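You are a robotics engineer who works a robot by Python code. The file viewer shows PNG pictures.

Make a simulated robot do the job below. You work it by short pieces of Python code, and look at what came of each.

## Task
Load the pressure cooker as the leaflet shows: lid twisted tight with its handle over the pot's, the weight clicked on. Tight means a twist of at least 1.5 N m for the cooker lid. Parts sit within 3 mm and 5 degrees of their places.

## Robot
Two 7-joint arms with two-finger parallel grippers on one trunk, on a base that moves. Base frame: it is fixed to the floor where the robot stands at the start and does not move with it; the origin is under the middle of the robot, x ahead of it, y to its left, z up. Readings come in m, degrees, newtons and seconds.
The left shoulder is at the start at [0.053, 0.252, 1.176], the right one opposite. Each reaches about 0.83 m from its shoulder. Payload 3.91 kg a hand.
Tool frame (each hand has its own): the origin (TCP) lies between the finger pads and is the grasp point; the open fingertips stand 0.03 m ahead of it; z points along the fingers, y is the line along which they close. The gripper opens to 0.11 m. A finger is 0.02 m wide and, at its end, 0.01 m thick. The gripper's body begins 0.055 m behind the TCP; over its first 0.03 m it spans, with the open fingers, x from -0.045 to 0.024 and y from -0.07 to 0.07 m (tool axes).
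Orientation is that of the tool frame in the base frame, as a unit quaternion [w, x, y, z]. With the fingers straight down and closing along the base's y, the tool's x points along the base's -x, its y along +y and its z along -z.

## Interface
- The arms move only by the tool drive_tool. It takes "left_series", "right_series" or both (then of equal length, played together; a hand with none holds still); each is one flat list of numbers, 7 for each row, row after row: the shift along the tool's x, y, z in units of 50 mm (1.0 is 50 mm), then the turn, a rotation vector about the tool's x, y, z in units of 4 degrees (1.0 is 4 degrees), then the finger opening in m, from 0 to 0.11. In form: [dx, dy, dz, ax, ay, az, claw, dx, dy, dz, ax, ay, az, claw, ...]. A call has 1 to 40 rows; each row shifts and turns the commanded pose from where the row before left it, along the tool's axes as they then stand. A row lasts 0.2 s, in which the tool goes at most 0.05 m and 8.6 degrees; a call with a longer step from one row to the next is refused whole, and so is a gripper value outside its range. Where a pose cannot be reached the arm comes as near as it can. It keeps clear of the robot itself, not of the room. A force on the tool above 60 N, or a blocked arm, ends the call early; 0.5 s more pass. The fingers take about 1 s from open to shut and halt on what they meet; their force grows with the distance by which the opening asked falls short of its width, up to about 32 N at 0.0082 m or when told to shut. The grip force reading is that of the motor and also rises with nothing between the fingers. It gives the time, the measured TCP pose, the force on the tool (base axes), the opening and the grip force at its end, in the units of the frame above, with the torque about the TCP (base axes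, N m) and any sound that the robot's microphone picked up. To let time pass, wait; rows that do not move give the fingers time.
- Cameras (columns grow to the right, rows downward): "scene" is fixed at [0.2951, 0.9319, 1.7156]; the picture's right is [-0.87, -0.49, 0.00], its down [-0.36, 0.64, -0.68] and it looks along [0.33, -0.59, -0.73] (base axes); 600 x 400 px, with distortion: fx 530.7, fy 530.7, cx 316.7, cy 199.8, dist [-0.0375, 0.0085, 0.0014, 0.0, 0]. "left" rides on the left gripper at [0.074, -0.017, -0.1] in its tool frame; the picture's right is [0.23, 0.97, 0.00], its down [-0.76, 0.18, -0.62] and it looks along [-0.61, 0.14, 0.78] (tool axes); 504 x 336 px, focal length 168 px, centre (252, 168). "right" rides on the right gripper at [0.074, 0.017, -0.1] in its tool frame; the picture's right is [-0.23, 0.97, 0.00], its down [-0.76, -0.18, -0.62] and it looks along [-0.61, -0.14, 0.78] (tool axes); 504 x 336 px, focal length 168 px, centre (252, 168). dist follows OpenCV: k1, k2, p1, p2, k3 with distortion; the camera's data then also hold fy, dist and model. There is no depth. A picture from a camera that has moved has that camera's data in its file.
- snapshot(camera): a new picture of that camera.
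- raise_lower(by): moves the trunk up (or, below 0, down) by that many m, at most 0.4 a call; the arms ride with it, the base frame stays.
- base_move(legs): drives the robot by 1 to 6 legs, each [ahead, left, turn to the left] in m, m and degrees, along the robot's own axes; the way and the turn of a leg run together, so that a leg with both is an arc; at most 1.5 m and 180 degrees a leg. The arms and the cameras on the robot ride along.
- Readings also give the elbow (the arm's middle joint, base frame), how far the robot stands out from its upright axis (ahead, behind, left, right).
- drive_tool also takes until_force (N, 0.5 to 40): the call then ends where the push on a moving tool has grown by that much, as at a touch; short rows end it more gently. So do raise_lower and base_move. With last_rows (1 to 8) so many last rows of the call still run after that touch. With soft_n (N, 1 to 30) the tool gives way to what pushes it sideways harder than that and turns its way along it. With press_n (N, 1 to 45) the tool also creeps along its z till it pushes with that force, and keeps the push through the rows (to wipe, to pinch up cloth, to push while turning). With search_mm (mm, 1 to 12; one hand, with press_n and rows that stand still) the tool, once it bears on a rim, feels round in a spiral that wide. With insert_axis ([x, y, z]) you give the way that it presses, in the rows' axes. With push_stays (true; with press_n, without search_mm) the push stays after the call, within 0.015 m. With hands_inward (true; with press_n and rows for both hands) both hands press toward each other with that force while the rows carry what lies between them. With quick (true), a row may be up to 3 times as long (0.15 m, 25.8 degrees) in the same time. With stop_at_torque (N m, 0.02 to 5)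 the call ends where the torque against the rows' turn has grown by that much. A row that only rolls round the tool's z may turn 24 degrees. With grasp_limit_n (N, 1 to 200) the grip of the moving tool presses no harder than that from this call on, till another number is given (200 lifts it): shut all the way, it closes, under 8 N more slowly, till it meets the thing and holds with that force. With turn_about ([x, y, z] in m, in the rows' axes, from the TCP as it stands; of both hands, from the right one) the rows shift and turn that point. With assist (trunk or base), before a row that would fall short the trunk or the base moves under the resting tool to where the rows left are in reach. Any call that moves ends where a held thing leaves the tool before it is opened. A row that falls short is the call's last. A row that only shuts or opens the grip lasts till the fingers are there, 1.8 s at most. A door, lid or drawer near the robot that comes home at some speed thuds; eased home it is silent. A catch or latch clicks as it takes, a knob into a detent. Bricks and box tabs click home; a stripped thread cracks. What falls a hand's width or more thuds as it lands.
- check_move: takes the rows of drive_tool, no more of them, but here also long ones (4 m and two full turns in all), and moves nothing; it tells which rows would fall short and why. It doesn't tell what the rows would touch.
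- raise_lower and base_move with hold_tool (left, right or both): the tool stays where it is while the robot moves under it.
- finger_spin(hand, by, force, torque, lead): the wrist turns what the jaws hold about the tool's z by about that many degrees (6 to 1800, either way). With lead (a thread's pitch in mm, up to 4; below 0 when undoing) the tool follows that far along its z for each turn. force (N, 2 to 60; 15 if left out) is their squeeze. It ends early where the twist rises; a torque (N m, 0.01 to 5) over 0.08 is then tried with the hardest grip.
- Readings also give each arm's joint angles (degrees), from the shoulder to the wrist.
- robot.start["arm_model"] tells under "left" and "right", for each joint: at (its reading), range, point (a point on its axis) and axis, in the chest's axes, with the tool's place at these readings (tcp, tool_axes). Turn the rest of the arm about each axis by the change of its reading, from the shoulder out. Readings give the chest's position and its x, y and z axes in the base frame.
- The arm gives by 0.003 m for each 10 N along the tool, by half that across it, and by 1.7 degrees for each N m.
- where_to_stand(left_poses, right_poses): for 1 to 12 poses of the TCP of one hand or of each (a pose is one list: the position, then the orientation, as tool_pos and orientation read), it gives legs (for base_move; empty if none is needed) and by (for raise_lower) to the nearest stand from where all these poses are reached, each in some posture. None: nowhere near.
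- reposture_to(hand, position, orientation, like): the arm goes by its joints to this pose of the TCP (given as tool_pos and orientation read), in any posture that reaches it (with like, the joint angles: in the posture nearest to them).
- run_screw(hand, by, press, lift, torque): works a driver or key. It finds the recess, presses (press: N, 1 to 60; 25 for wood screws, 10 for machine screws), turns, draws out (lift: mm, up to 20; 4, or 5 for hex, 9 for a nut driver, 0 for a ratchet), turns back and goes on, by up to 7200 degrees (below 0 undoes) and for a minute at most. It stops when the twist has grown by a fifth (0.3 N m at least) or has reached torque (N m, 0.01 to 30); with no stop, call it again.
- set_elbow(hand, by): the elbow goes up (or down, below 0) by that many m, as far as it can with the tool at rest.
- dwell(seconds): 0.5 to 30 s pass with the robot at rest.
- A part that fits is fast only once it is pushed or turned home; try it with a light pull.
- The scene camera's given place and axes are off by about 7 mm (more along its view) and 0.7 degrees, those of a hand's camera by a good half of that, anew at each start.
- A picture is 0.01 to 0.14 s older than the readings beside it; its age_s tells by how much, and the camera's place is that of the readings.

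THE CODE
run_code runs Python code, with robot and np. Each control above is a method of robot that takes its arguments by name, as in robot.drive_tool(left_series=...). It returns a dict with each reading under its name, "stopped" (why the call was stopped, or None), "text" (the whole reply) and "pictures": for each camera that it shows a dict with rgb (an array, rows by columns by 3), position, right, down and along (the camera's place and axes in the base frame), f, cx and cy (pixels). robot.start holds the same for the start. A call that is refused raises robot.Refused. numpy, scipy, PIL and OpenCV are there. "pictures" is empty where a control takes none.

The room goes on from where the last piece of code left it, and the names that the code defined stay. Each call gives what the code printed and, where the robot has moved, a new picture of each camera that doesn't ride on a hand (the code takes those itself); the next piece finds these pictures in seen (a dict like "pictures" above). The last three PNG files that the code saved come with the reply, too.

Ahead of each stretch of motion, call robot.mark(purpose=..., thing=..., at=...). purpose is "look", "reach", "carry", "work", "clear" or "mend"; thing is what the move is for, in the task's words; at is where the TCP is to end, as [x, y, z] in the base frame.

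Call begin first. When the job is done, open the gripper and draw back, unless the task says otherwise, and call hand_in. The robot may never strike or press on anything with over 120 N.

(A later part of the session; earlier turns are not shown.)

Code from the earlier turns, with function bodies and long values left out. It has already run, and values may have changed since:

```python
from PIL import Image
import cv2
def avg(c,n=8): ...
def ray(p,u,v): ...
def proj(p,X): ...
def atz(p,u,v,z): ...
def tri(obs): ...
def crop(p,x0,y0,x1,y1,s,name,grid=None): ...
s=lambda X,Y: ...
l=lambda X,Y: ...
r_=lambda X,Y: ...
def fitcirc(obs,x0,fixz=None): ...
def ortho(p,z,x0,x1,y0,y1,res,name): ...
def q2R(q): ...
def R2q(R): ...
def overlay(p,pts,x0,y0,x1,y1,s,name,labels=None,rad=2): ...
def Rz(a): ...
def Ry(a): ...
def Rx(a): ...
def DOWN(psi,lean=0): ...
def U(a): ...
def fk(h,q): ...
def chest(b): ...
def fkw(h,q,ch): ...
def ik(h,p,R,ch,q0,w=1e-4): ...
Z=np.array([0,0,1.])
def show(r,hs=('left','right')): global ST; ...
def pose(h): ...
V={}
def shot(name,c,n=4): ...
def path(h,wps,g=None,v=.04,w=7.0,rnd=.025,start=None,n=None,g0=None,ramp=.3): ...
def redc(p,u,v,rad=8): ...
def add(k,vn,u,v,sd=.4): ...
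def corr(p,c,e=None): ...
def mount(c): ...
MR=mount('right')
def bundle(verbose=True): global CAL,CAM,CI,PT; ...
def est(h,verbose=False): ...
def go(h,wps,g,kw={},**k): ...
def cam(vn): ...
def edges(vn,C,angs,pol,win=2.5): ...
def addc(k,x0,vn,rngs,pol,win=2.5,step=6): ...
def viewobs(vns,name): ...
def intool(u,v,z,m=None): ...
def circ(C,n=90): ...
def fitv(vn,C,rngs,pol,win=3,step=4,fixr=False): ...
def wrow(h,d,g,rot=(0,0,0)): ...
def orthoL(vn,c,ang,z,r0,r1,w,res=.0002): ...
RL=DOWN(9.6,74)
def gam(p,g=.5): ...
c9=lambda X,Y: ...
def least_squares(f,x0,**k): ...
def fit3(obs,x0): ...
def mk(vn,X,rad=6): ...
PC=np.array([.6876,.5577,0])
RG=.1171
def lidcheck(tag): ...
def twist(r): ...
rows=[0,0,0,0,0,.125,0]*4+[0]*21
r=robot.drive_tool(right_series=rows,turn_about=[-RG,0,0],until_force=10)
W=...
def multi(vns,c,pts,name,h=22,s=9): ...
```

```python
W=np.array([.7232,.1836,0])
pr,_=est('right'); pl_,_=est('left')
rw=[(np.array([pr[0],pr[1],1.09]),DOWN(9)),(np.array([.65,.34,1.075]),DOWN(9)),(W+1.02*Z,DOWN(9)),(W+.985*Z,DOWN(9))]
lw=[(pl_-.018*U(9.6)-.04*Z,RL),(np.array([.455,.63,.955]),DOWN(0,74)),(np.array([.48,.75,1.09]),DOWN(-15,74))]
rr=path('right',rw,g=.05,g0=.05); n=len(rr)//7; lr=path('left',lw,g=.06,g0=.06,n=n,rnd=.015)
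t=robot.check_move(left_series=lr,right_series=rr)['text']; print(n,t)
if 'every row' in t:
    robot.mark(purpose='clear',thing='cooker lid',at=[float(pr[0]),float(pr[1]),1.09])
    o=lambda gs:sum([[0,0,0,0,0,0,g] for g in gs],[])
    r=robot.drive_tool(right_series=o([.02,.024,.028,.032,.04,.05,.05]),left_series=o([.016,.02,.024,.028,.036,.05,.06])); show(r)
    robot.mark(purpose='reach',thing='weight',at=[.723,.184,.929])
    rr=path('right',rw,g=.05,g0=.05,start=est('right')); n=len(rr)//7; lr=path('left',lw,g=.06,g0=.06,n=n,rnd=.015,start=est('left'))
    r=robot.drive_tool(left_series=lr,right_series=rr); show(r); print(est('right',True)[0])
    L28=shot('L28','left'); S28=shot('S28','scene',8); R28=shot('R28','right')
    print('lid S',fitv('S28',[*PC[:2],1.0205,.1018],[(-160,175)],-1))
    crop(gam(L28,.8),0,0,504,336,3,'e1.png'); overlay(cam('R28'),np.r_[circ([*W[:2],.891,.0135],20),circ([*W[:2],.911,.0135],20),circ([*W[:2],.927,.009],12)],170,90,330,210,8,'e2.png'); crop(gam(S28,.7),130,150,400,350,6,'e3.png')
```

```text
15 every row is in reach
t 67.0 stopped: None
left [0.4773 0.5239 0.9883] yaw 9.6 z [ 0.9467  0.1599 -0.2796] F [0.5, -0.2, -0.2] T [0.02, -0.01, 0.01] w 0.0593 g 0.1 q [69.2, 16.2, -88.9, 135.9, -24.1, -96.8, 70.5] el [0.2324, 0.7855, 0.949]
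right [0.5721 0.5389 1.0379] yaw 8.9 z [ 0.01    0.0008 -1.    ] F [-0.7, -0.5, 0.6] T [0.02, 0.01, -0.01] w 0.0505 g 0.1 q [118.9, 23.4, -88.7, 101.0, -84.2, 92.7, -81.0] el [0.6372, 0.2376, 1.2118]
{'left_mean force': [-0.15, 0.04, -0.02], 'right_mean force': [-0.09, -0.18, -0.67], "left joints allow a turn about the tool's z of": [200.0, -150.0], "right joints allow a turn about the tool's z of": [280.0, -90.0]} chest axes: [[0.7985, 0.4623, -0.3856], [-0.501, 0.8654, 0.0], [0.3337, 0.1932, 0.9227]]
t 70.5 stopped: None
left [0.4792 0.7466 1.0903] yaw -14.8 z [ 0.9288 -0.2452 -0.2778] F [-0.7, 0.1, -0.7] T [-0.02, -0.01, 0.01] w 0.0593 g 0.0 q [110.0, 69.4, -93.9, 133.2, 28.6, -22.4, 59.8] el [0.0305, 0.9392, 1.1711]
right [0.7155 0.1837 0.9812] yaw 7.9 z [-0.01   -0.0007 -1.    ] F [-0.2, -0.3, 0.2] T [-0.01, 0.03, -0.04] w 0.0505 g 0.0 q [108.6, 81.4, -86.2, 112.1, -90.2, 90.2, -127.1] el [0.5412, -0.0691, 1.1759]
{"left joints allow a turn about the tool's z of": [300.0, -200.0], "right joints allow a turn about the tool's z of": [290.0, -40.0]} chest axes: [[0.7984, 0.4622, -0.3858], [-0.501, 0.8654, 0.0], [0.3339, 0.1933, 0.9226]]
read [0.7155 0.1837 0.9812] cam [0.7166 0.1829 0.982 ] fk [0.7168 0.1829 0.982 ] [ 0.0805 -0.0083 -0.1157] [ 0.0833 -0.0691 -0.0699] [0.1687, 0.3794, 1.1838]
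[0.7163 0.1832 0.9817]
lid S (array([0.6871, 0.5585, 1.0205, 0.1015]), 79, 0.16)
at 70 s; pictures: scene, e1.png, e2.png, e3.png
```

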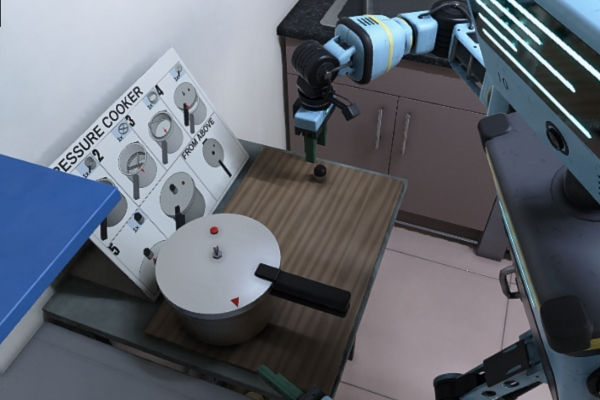

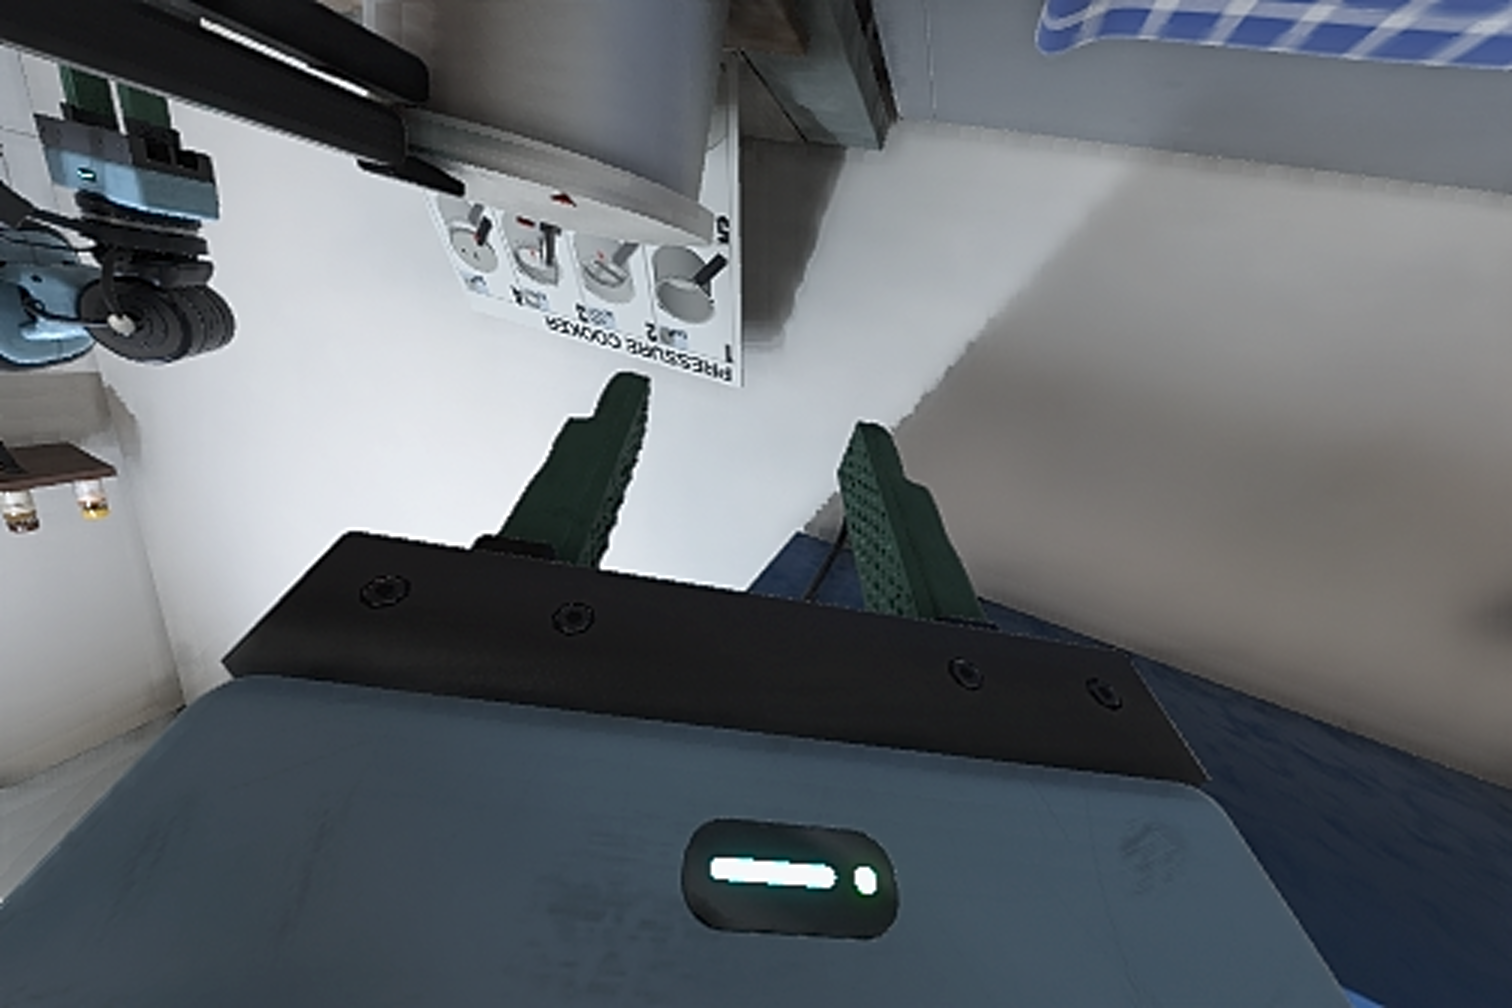

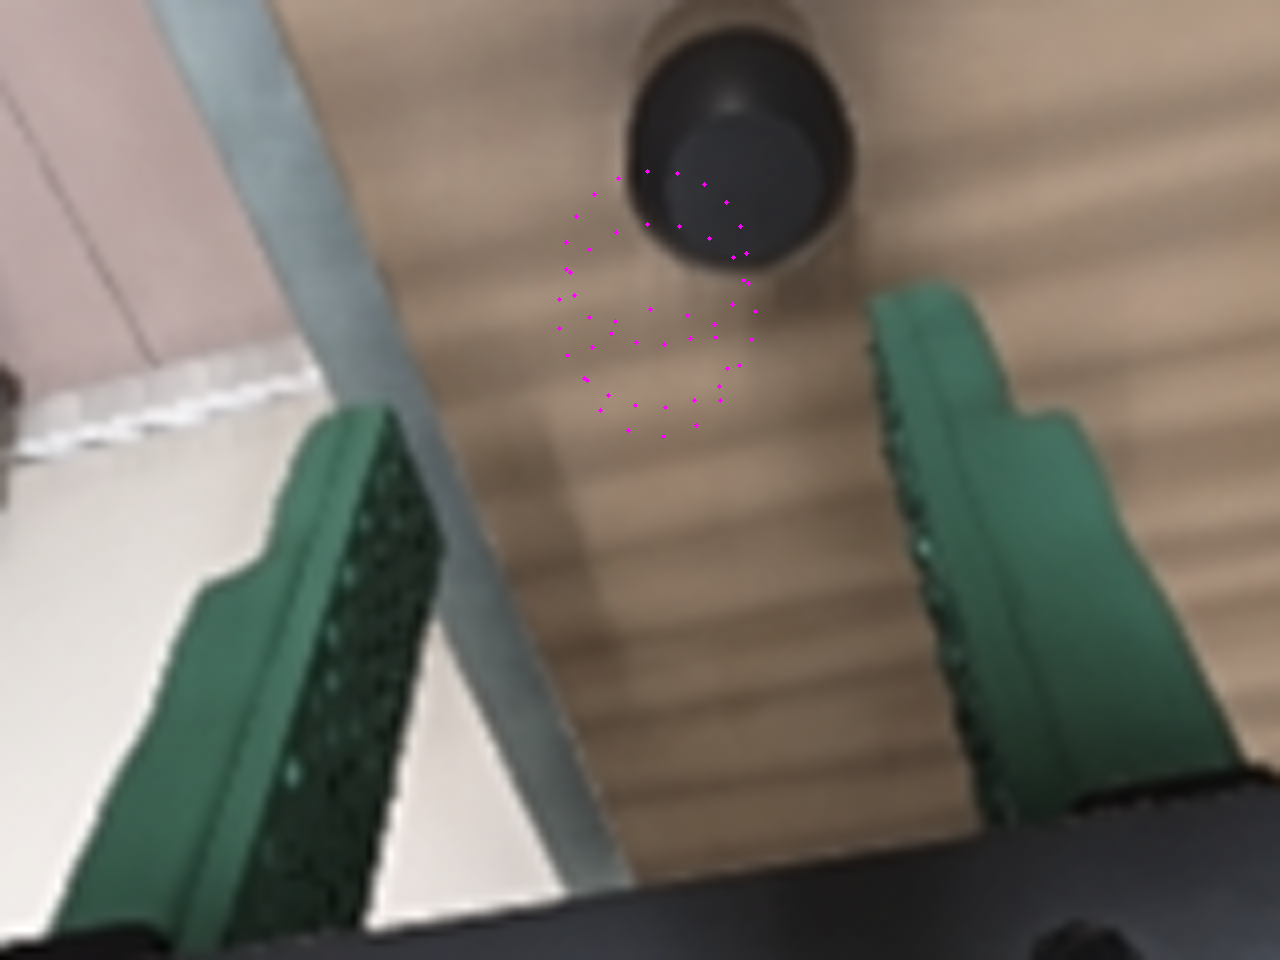

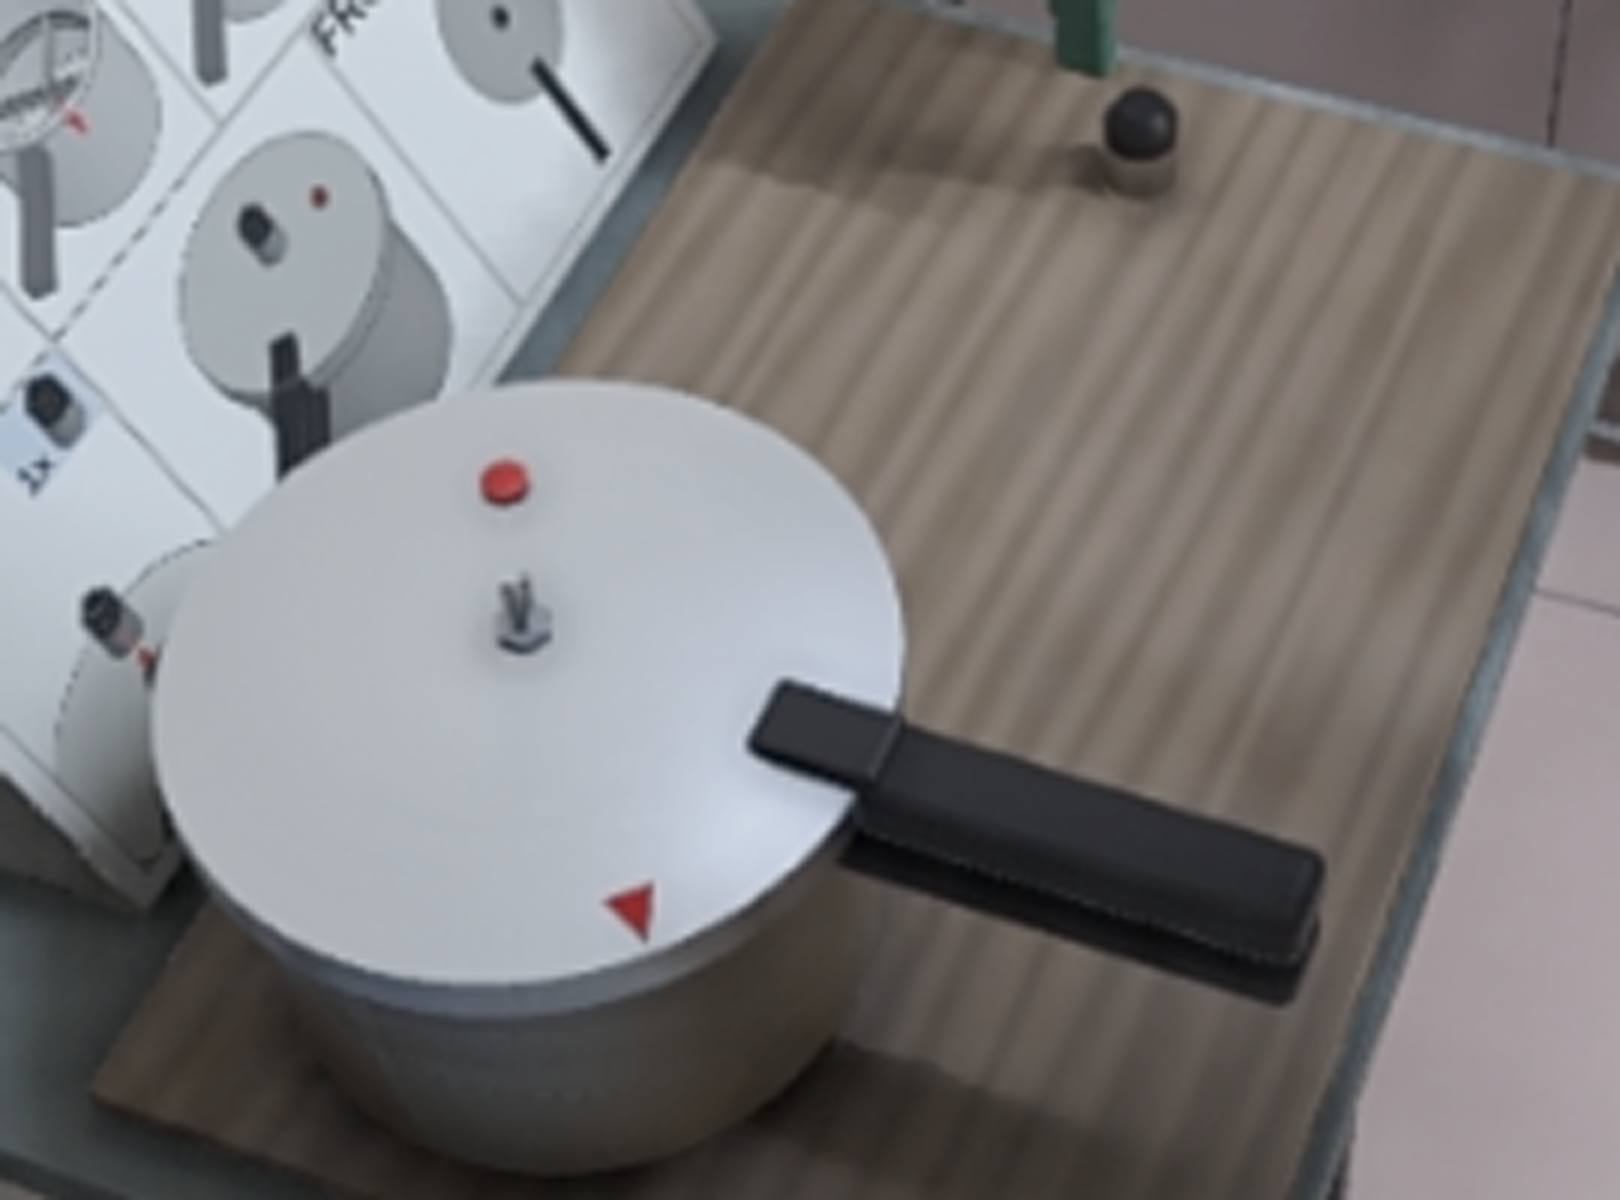

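```python
print(r['text'])
S29=shot('S29','scene',6); R29=shot('R29','right')
X,e=tri([(cam('R29'),170+742/8,90+150/8),(cam('S29'),130+1141/6,150+122/6)]); print(X,e)
top=atz(cam('R29'),170+744/8,90+188/8,.927); print(top)
W=top*[1,1,0]
multi(['S28','S29','R28','R29'],W+.91*Z,np.r_[circ([*W[:2],.891,.0135],20),circ([*W[:2],.911,.0135],20),circ([*W[:2],.927,.009],12)],'e1.png',h=25,s=8)
crop(R29,0,0,504,336,3,'e2.png')
```

```text
t: 70.5
left_tool_pos: [0.4792, 0.7466, 1.0903]
left_orientation: [0.596, 0.102, 0.793, -0.078]
left_contact_force: [-0.7, 0.1, -0.7]
left_ft_torque: [-0.02, -0.01, 0.01]
left_gripper_width: 0.0593
left_grasp_force: 0.0
left_joint angles: [110.0, 69.4, -93.9, 133.2, 28.6, -22.4, 59.8]
left_elbow: [0.0305, 0.9392, 1.1711]
right_tool_pos: [0.7155, 0.1837, 0.9812]
right_orientation: [-0.005, -0.069, 0.998, 0.0]
right_contact_force: [-0.2, -0.3, 0.2]
right_ft_torque: [-0.01, 0.03, -0.04]
right_gripper_width: 0.0505
right_grasp_force: 0.0
right_joint angles: [108.6, 81.4, -86.2, 112.1, -90.2, 90.2, -127.1]
right_elbow: [0.5412, -0.0691, 1.1759]
left joints allow a turn about the tool's z of: [300.0, -200.0]
right joints allow a turn about the tool's z of: [290.0, -40.0]
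trunk travel left (down, up): [-0.436, 0.079]
robot x, y, heading: [0.1414, 0.3647, 30.1]
stands out: [0.539, 0.28, 0.618, 0.643]
chest position: [0.1687, 0.3794, 1.1838]
chest axes: [[0.7984, 0.4622, -0.3858], [-0.501, 0.8654, 0.0], [0.3339, 0.1933, 0.9226]]
[0.6996 0.1963 0.9159] [0.0001, 0.0001]
[0.7001 0.1959 0.927 ]
at 70 s; pictures: e1.png, e2.png
```

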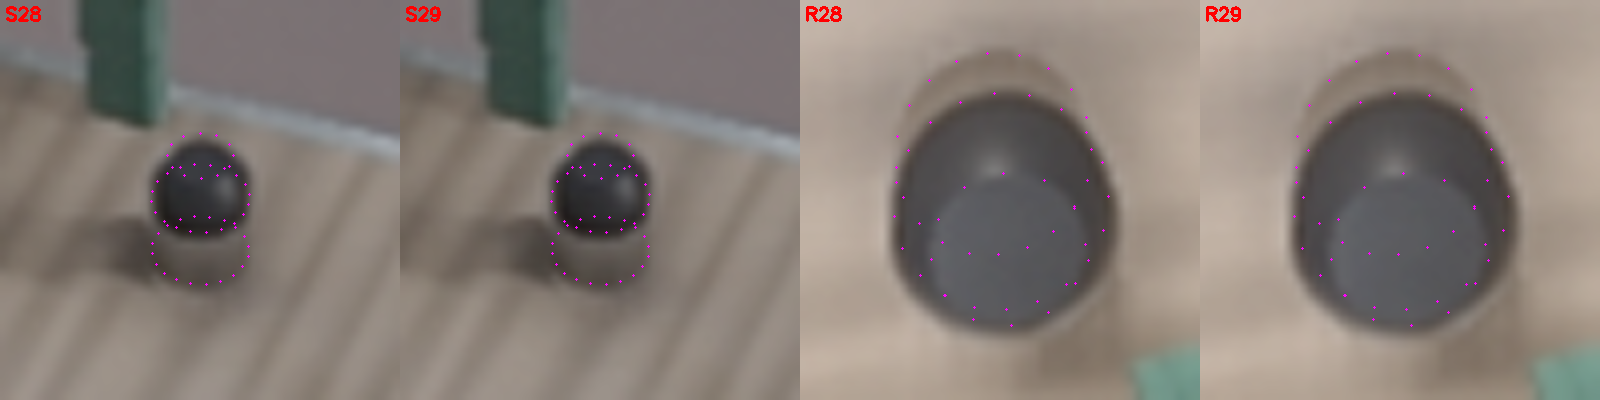

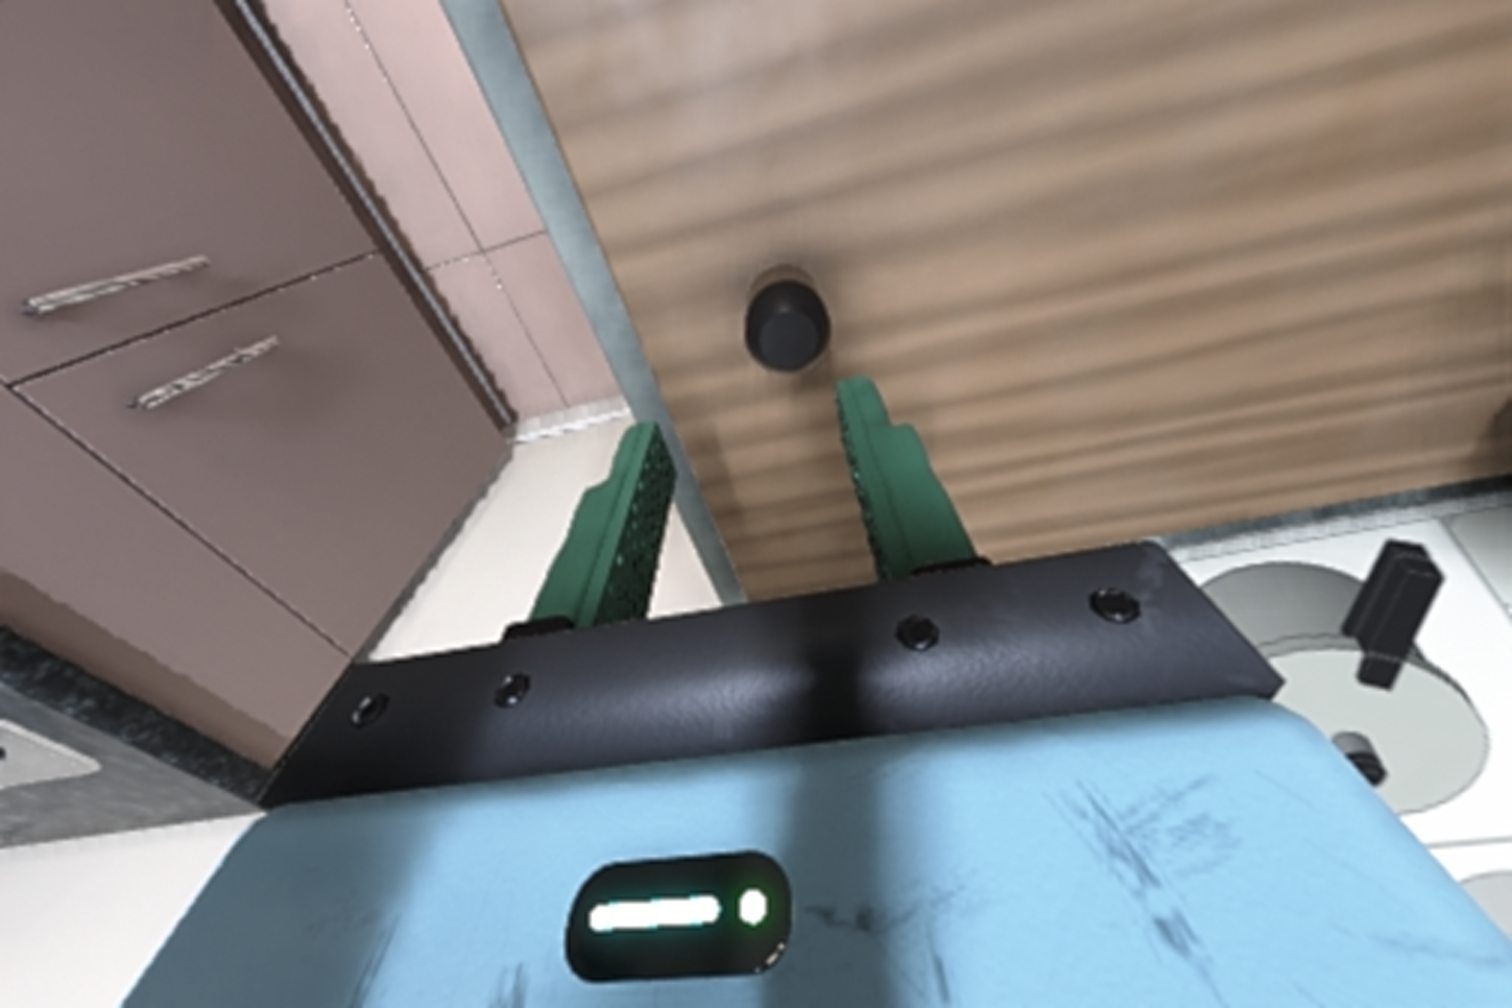

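```python
W=np.array([.6998,.1961,0])
robot.mark(purpose='reach',thing='weight',at=[.700,.196,.929])
go('right',[(W+.966*Z,DOWN(8)),(W+.929*Z,DOWN(8))],.05,v=.02,rnd=.01)
R30=shot('R30','right'); S30=shot('S30','scene')
def toolview(vn,pts,name,box=(195,105,305,205),s=10):
    m=corr(MR,CAL[2]); m['rgb']=gam(V[vn],.6)['rgb']; overlay(m,pts,*box,s,name); return m
zt=est('right')[0][2]
def wmodel(zb,x=0,y=0): return np.r_[circ([x,y,zb,.0135],24),circ([x,y,zb-.02,.0135],24),circ([x,y,zb-.036,.009],16)]
_=toolview('R30',wmodel(zt-.891),'e1.png')
```

```text
t 72.0 stopped: None
right [0.6985 0.1977 0.9286] yaw 7.8 z [-0.0041  0.0017 -1.    ] F [0.0, 0.4, 0.0] T [0.0, 0.0, 0.0] w 0.0505 g 0.1 q [108.4, 80.5, -95.3, 115.5, -94.6, 81.6, -122.4] el [0.5449, -0.0691, 1.1688]
{"right joints allow a turn about the tool's z of": [290.0, -50.0]} chest axes: [[0.798, 0.462, -0.3871], [-0.501, 0.8654, 0.0], [0.335, 0.1939, 0.922]]
aim [0.6998 0.1961 0.929 ] est [0.6983 0.1977 0.9288]
at 72 s; pictures: scene, e1.png
```

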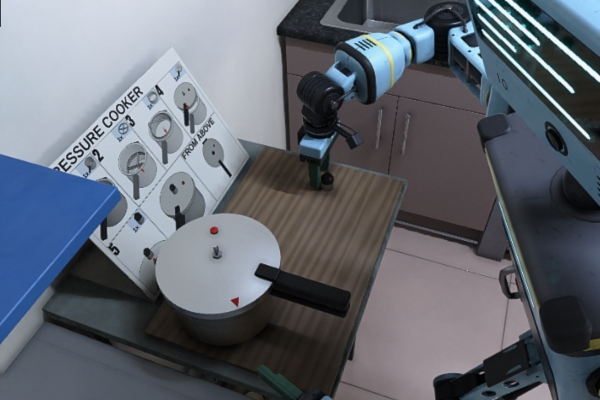

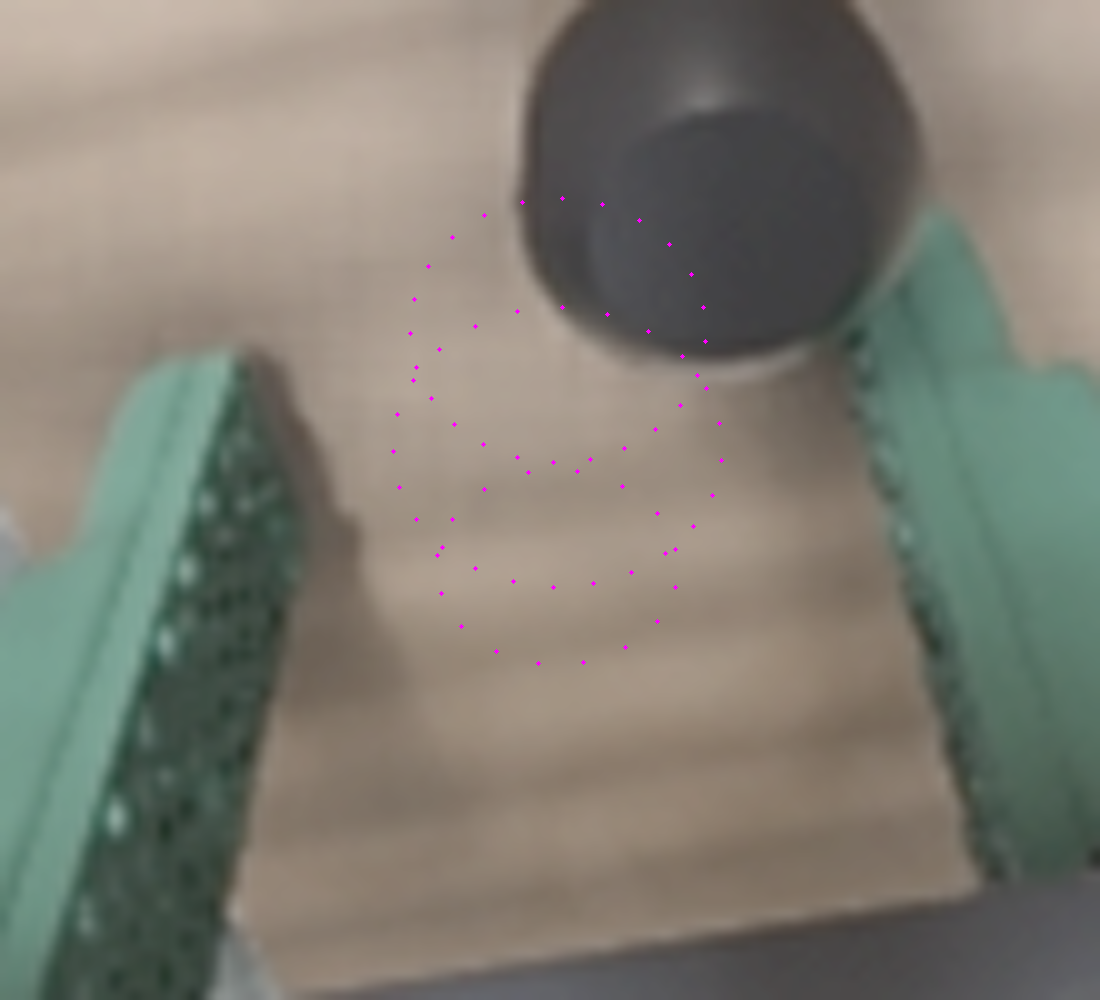

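```python
mr=corr(MR,CAL[2])
def wpos(vn):
    g=V[vn]['rgb'].astype(float).mean(2); return g
print('now',atz(mr,195+728/10,105+230/10,zt-.927),atz(cam('R30'),195+728/10,105+230/10,.927))
r=robot.dwell(seconds=1.0); show(r,['right'])
R31=shot('R31','right'); S31=shot('S31','scene')
Image.fromarray(cv2.resize(np.hstack([gam(V[v],.7)['rgb'][40:200,170:340] for v in ['R30','R31']]),None,fx=5,fy=5,interpolation=cv2.INTER_CUBIC)).save('e1.png')
Image.fromarray(cv2.resize(np.hstack([gam(V[v],.7)['rgb'][140:215,295:355] for v in ['S13','S28','S30','S31']]),None,fx=7,fy=7,interpolation=cv2.INTER_CUBIC)).save('e2.png')
```

```text
now [0.0242 0.017  0.0018] [0.6726 0.212  0.927 ]
t 73.0 stopped: None
right [0.6985 0.1975 0.9286] yaw 7.8 z [-0.0041  0.0017 -1.    ] F [-0.2, 0.2, 0.1] T [-0.05, 0.01, 0.01] w 0.0505 g 0.0 q [108.3, 80.5, -95.2, 115.5, -94.6, 81.6, -122.5] el [0.5449, -0.0691, 1.1688]
{'left_mean force': [-0.21, -0.3, 0.1], 'right_mean force': [-0.16, -0.08, 0.07]} chest axes: [[0.798, 0.462, -0.3871], [-0.501, 0.8654, 0.0], [0.335, 0.1939, 0.922]]
at 73 s; pictures: scene, e1.png, e2.png
```

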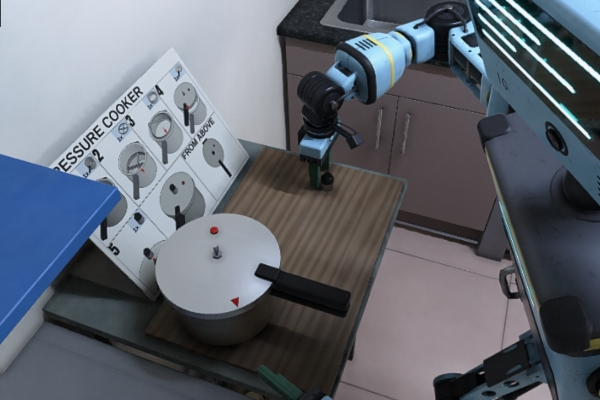

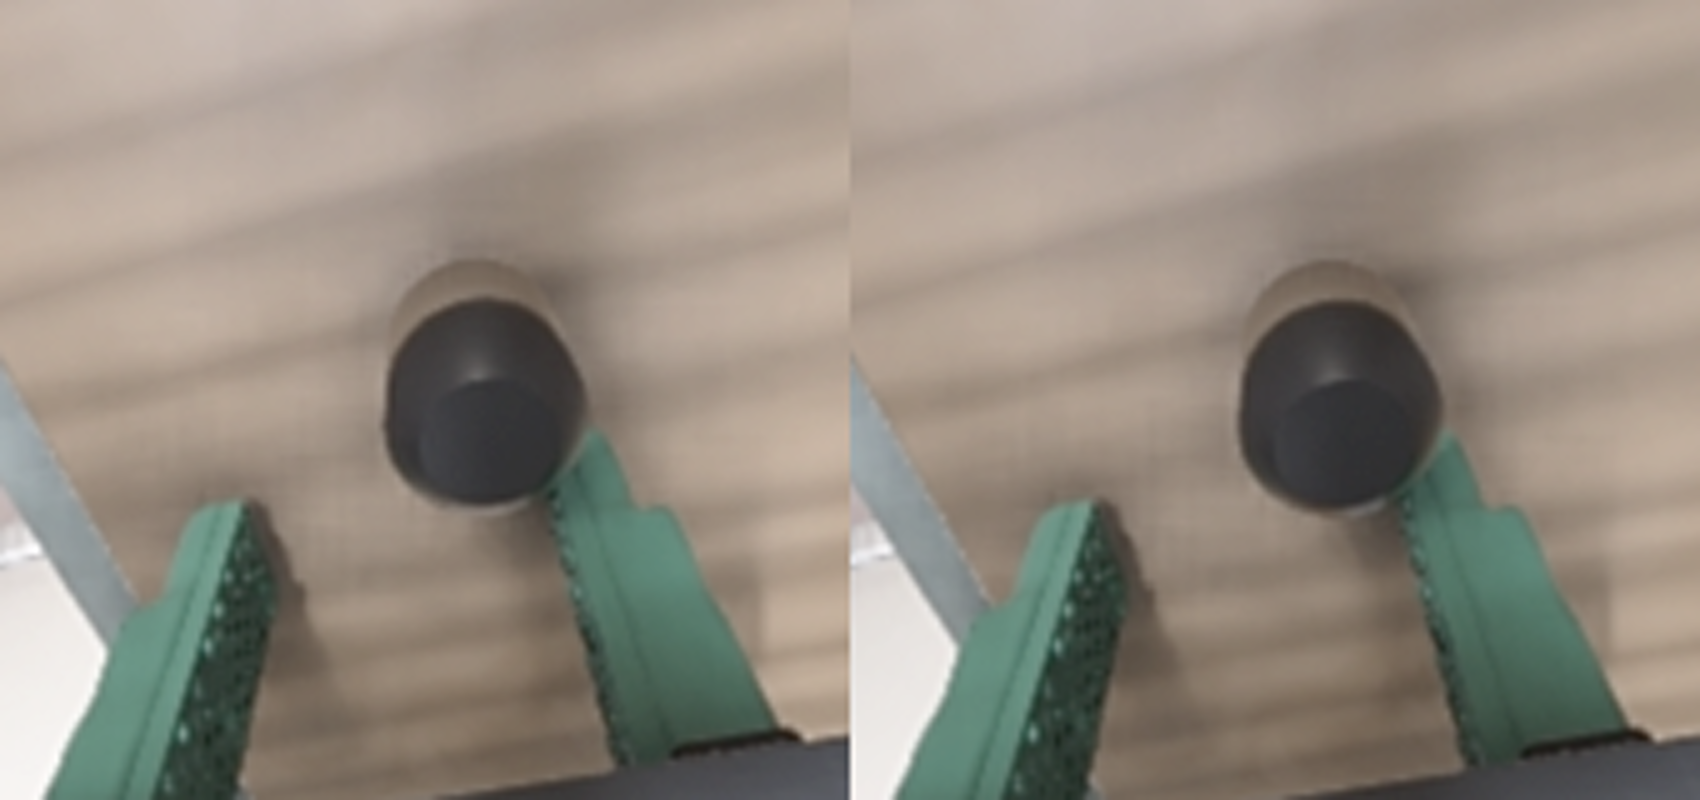

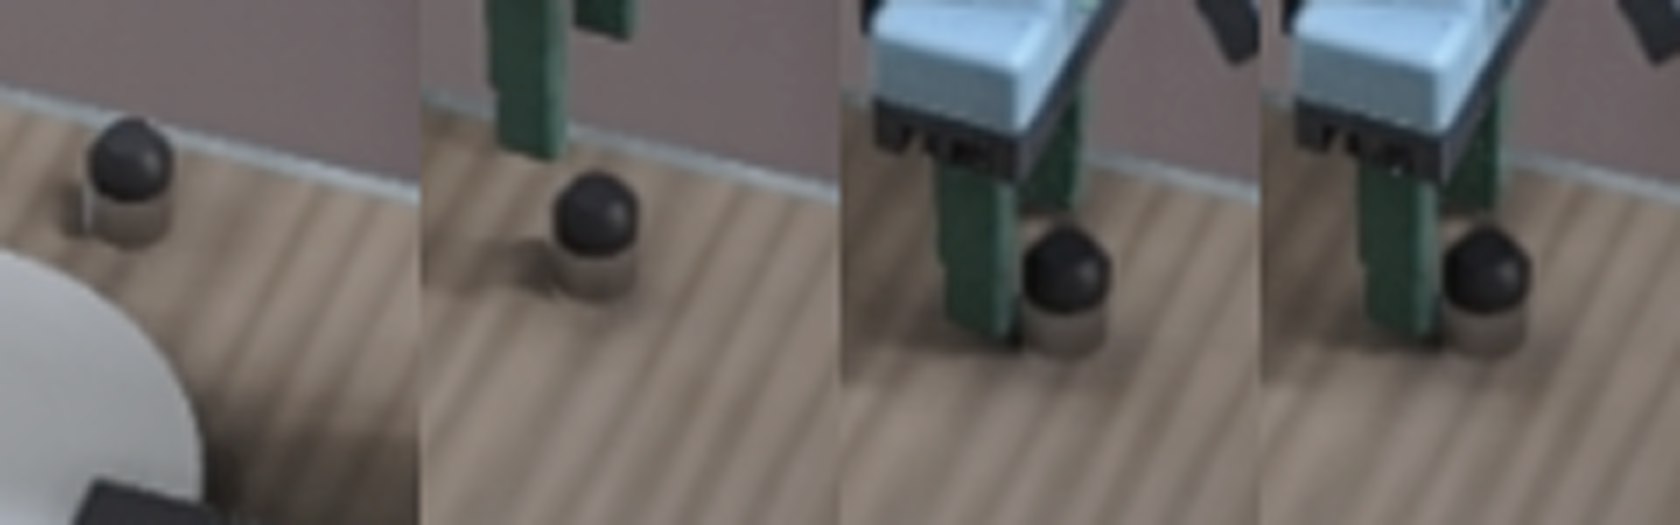

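```python
robot.mark(purpose='mend',thing='weight',at=[.673,.212,.929])
rows=[]
for dx,dy in [(0,.007),(.004,.007),(.01,.003),(.007,0),(.0032,0)]: rows+=[dx/.05,dy/.05,0,0,0,0,.05]
r=robot.drive_tool(right_series=rows); show(r,['right']); zt=est('right')[0][2]
R32=shot('R32','right'); _=toolview('R32',wmodel(zt-.891),'e1.png')
```

```text
t 74.3 stopped: None
right [0.6719 0.2112 0.9284] yaw 7.8 z [-0.0021  0.0019 -1.    ] F [0.1, 0.0, 0.4] T [-0.04, -0.02, -0.03] w 0.0505 g 0.1 q [107.5, 80.5, -94.8, 120.8, -95.7, 81.8, -117.0] el [0.5445, -0.0666, 1.1648]
{"right joints allow a turn about the tool's z of": [290.0, -50.0]} chest axes: [[0.798, 0.462, -0.3871], [-0.501, 0.8654, 0.0], [0.335, 0.1939, 0.922]]
at 74 s; pictures: scene, e1.png
```

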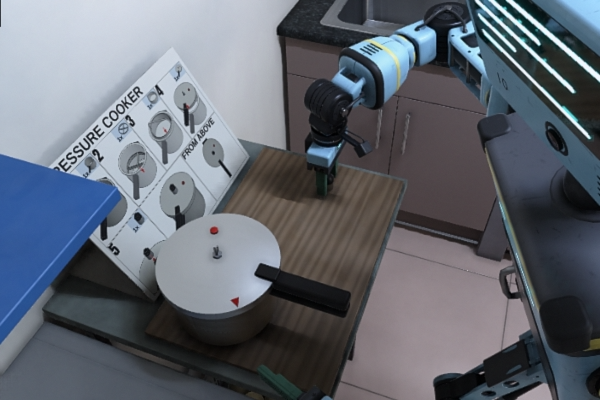

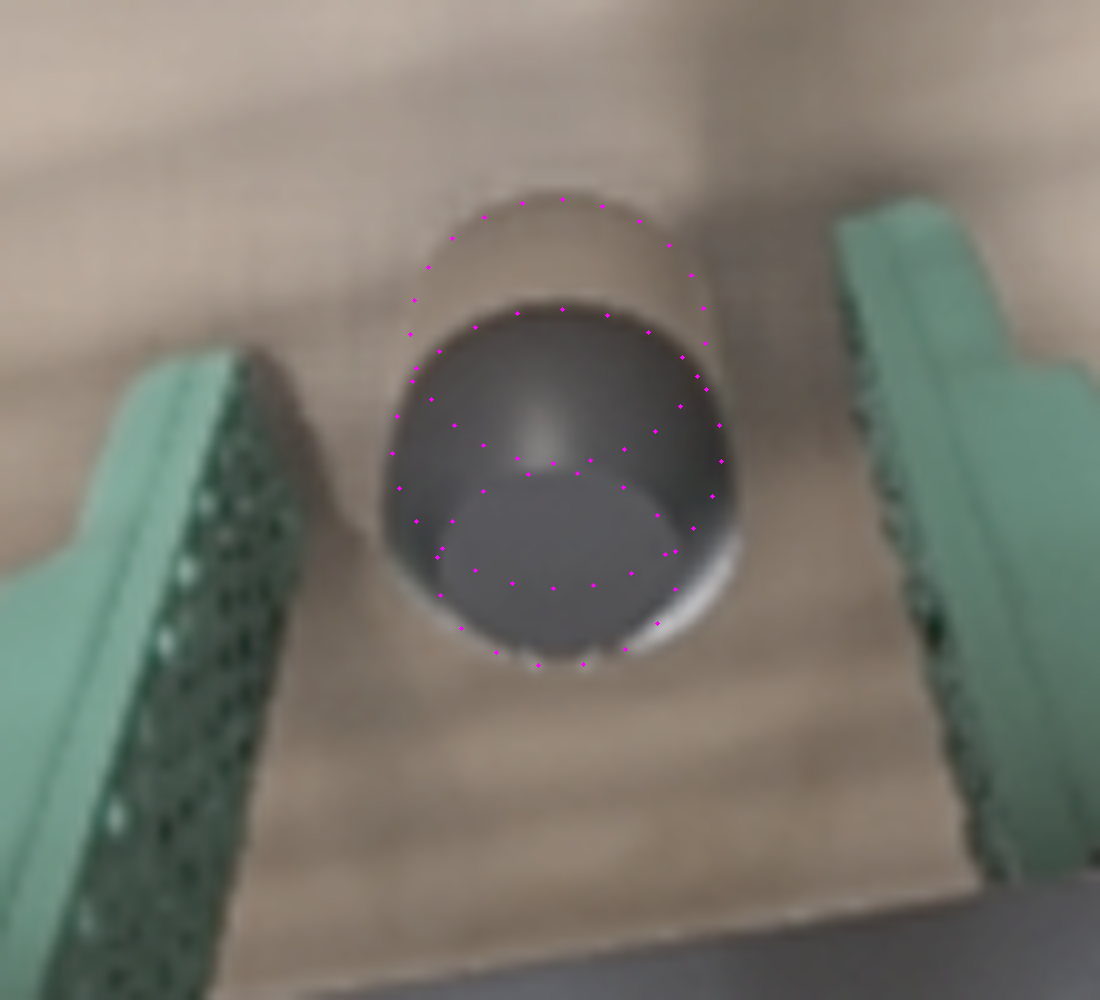

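```python
robot.mark(purpose='reach',thing='weight',at=[.672,.211,.929])
r=robot.drive_tool(right_series=[0]*7); show(r,['right']); WG=est('right'); print(WG[0])
R33=shot('R33','right')
VC=np.array([.6871,.5584,0]); ZB=WG[0][2]-.891
if .022<r['right_gripper_width']<.032:
    robot.mark(purpose='carry',thing='weight',at=[.687,.558,1.075])
    wps=[(WG[0]*[1,1,0]+.99*Z,DOWN(8)),(np.array([.679,.38,1.128]),DOWN(8)),(VC+1.135*Z,DOWN(8))]
    t=robot.check_move(right_series=path('right',wps,g=0,g0=0))['text']; print(t)
    if 'every row' in t:
        go('right',wps,0,g0=0,rnd=.05)
        R34=shot('R34','right'); S34=shot('S34','scene',6); L34=shot('L34','left'); zt=est('right',True)[0][2]
        _=toolview('R34',np.r_[wmodel(ZB),circ([0,0,zt-1.057,.0035],10),circ([0,0,zt-1.037,.008],14)],'e1.png',(195,90,305,190))
        p,R=est('right'); multi(['S34','L34'],VC+1.075*Z,np.r_[p+wmodel(ZB)@R.T,circ([*VC[:2],1.057,.0035],8),circ([*VC[:2],1.037,.008],12)],'e2.png',h=35,s=11)
```

```text
t 75.1 stopped: None
right [0.6718 0.2113 0.9284] yaw 7.8 z [-0.0041  0.0017 -1.    ] F [-1.0, 0.5, 0.2] T [0.01, -0.01, -0.01] w 0.0265 g 31.7 q [107.5, 80.5, -94.8, 120.8, -95.7, 81.8, -117.0] el [0.5445, -0.0666, 1.1648]
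{'left_mean force': [-0.12, -0.19, -0.09], 'right_mean force': [-0.09, 0.16, -0.1], "right joints allow a turn about the tool's z of": [290.0, -50.0]} chest axes: [[0.798, 0.462, -0.3871], [-0.501, 0.8654, 0.0], [0.335, 0.194, 0.922]]
[0.6722 0.211  0.9285]
every row is in reach
t 78.4 stopped: None
right [0.687  0.5595 1.1345] yaw 8.4 z [ 0.0021 -0.0018 -1.    ] F [0.7, 0.2, -0.8] T [-0.04, 0.0, 0.0] w 0.0265 g 31.8 q [125.2, 17.7, -84.4, 69.4, -82.0, 103.1, -105.1] el [0.622, 0.2669, 1.2493]
{"right joints allow a turn about the tool's z of": [280.0, -60.0]} chest axes: [[0.7991, 0.4626, -0.3839], [-0.501, 0.8654, 0.0], [0.3322, 0.1924, 0.9234]]
aim [0.6871 0.5584 1.135 ] est [0.6869 0.5595 1.1343]
read [0.687  0.5595 1.1345] cam [0.6872 0.56   1.1342] fk [0.6866 0.5591 1.1341] [-0.0794 -0.0248  0.027 ] [-0.0511 -0.0029 -0.0288] [0.1682, 0.3794, 1.1846]
at 78 s; pictures: scene, e1.png, e2.png
```

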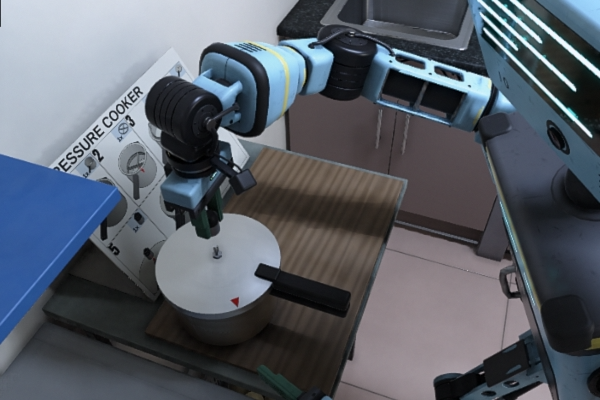

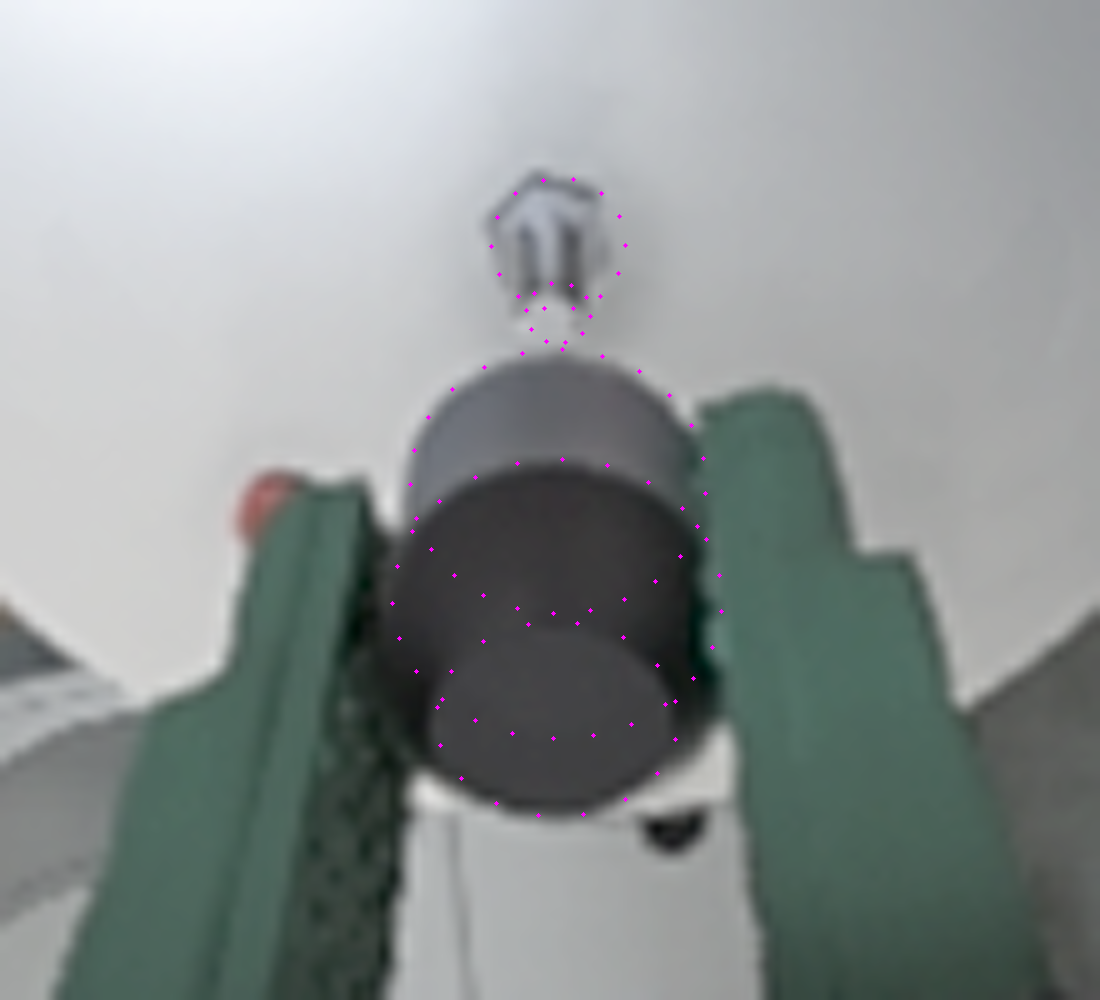

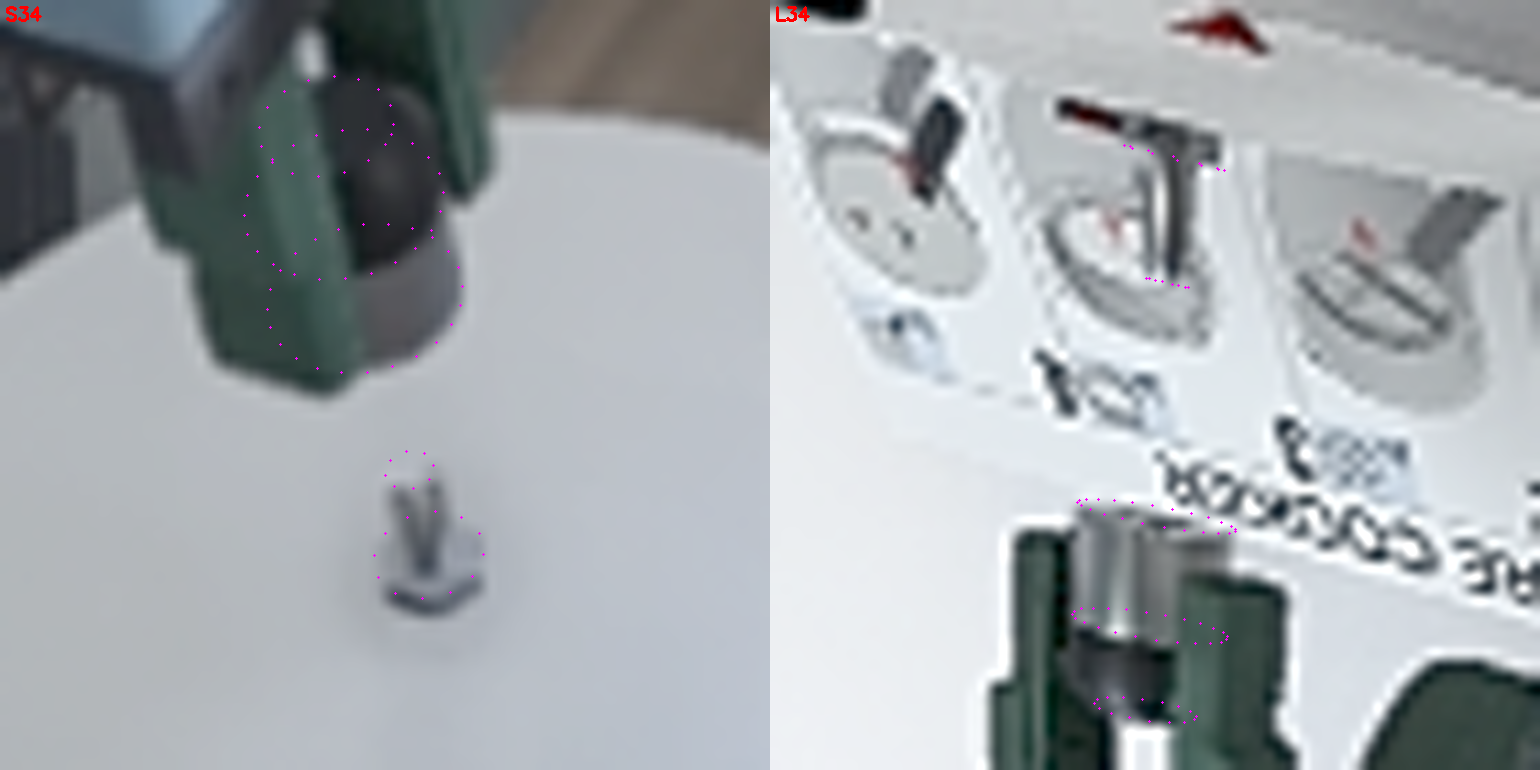

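```python
rows=[]
for dz in [.006,.011,.011,.006,.003]: rows+=wrow('right',[0,-.00006,-dz],0)
r=robot.drive_tool(right_series=rows); show(r,['right'])
def wcheck(tag):
    shot('R'+tag,'right'); shot('S'+tag,'scene',6); shot('L'+tag,'left'); p,R=est('right',True)
    toolview('R'+tag,wmodel(ZB),'e1.png',(195,90,305,190))
    multi(['S'+tag,'L'+tag],VC+1.06*Z,np.r_[circ([*VC[:2],p[2]-ZB,.0135],24),circ([*VC[:2],1.037,.008],12)],'e2.png',h=25,s=16)
wcheck('35')
```

```text
t 79.9 stopped: None
right [0.687  0.5581 1.0971] yaw 8.4 z [ 0.0021 -0.0018 -1.    ] F [-0.5, 0.5, -0.5] T [-0.01, -0.02, -0.02] w 0.0265 g 31.9 q [121.9, 19.2, -85.5, 72.8, -83.9, 100.0, -103.8] el [0.6297, 0.2591, 1.2333]
{"right joints allow a turn about the tool's z of": [280.0, -60.0]} chest axes: [[0.7991, 0.4626, -0.3839], [-0.501, 0.8654, 0.0], [0.3322, 0.1924, 0.9234]]
read [0.687  0.5581 1.0971] cam [0.6858 0.559  1.0972] fk [0.6865 0.5576 1.0972] [-0.0534 -0.0711 -0.0189] [-0.1266 -0.0188 -0.0589] [0.1682, 0.3794, 1.1846]
at 80 s; pictures: scene, e1.png, e2.png
```

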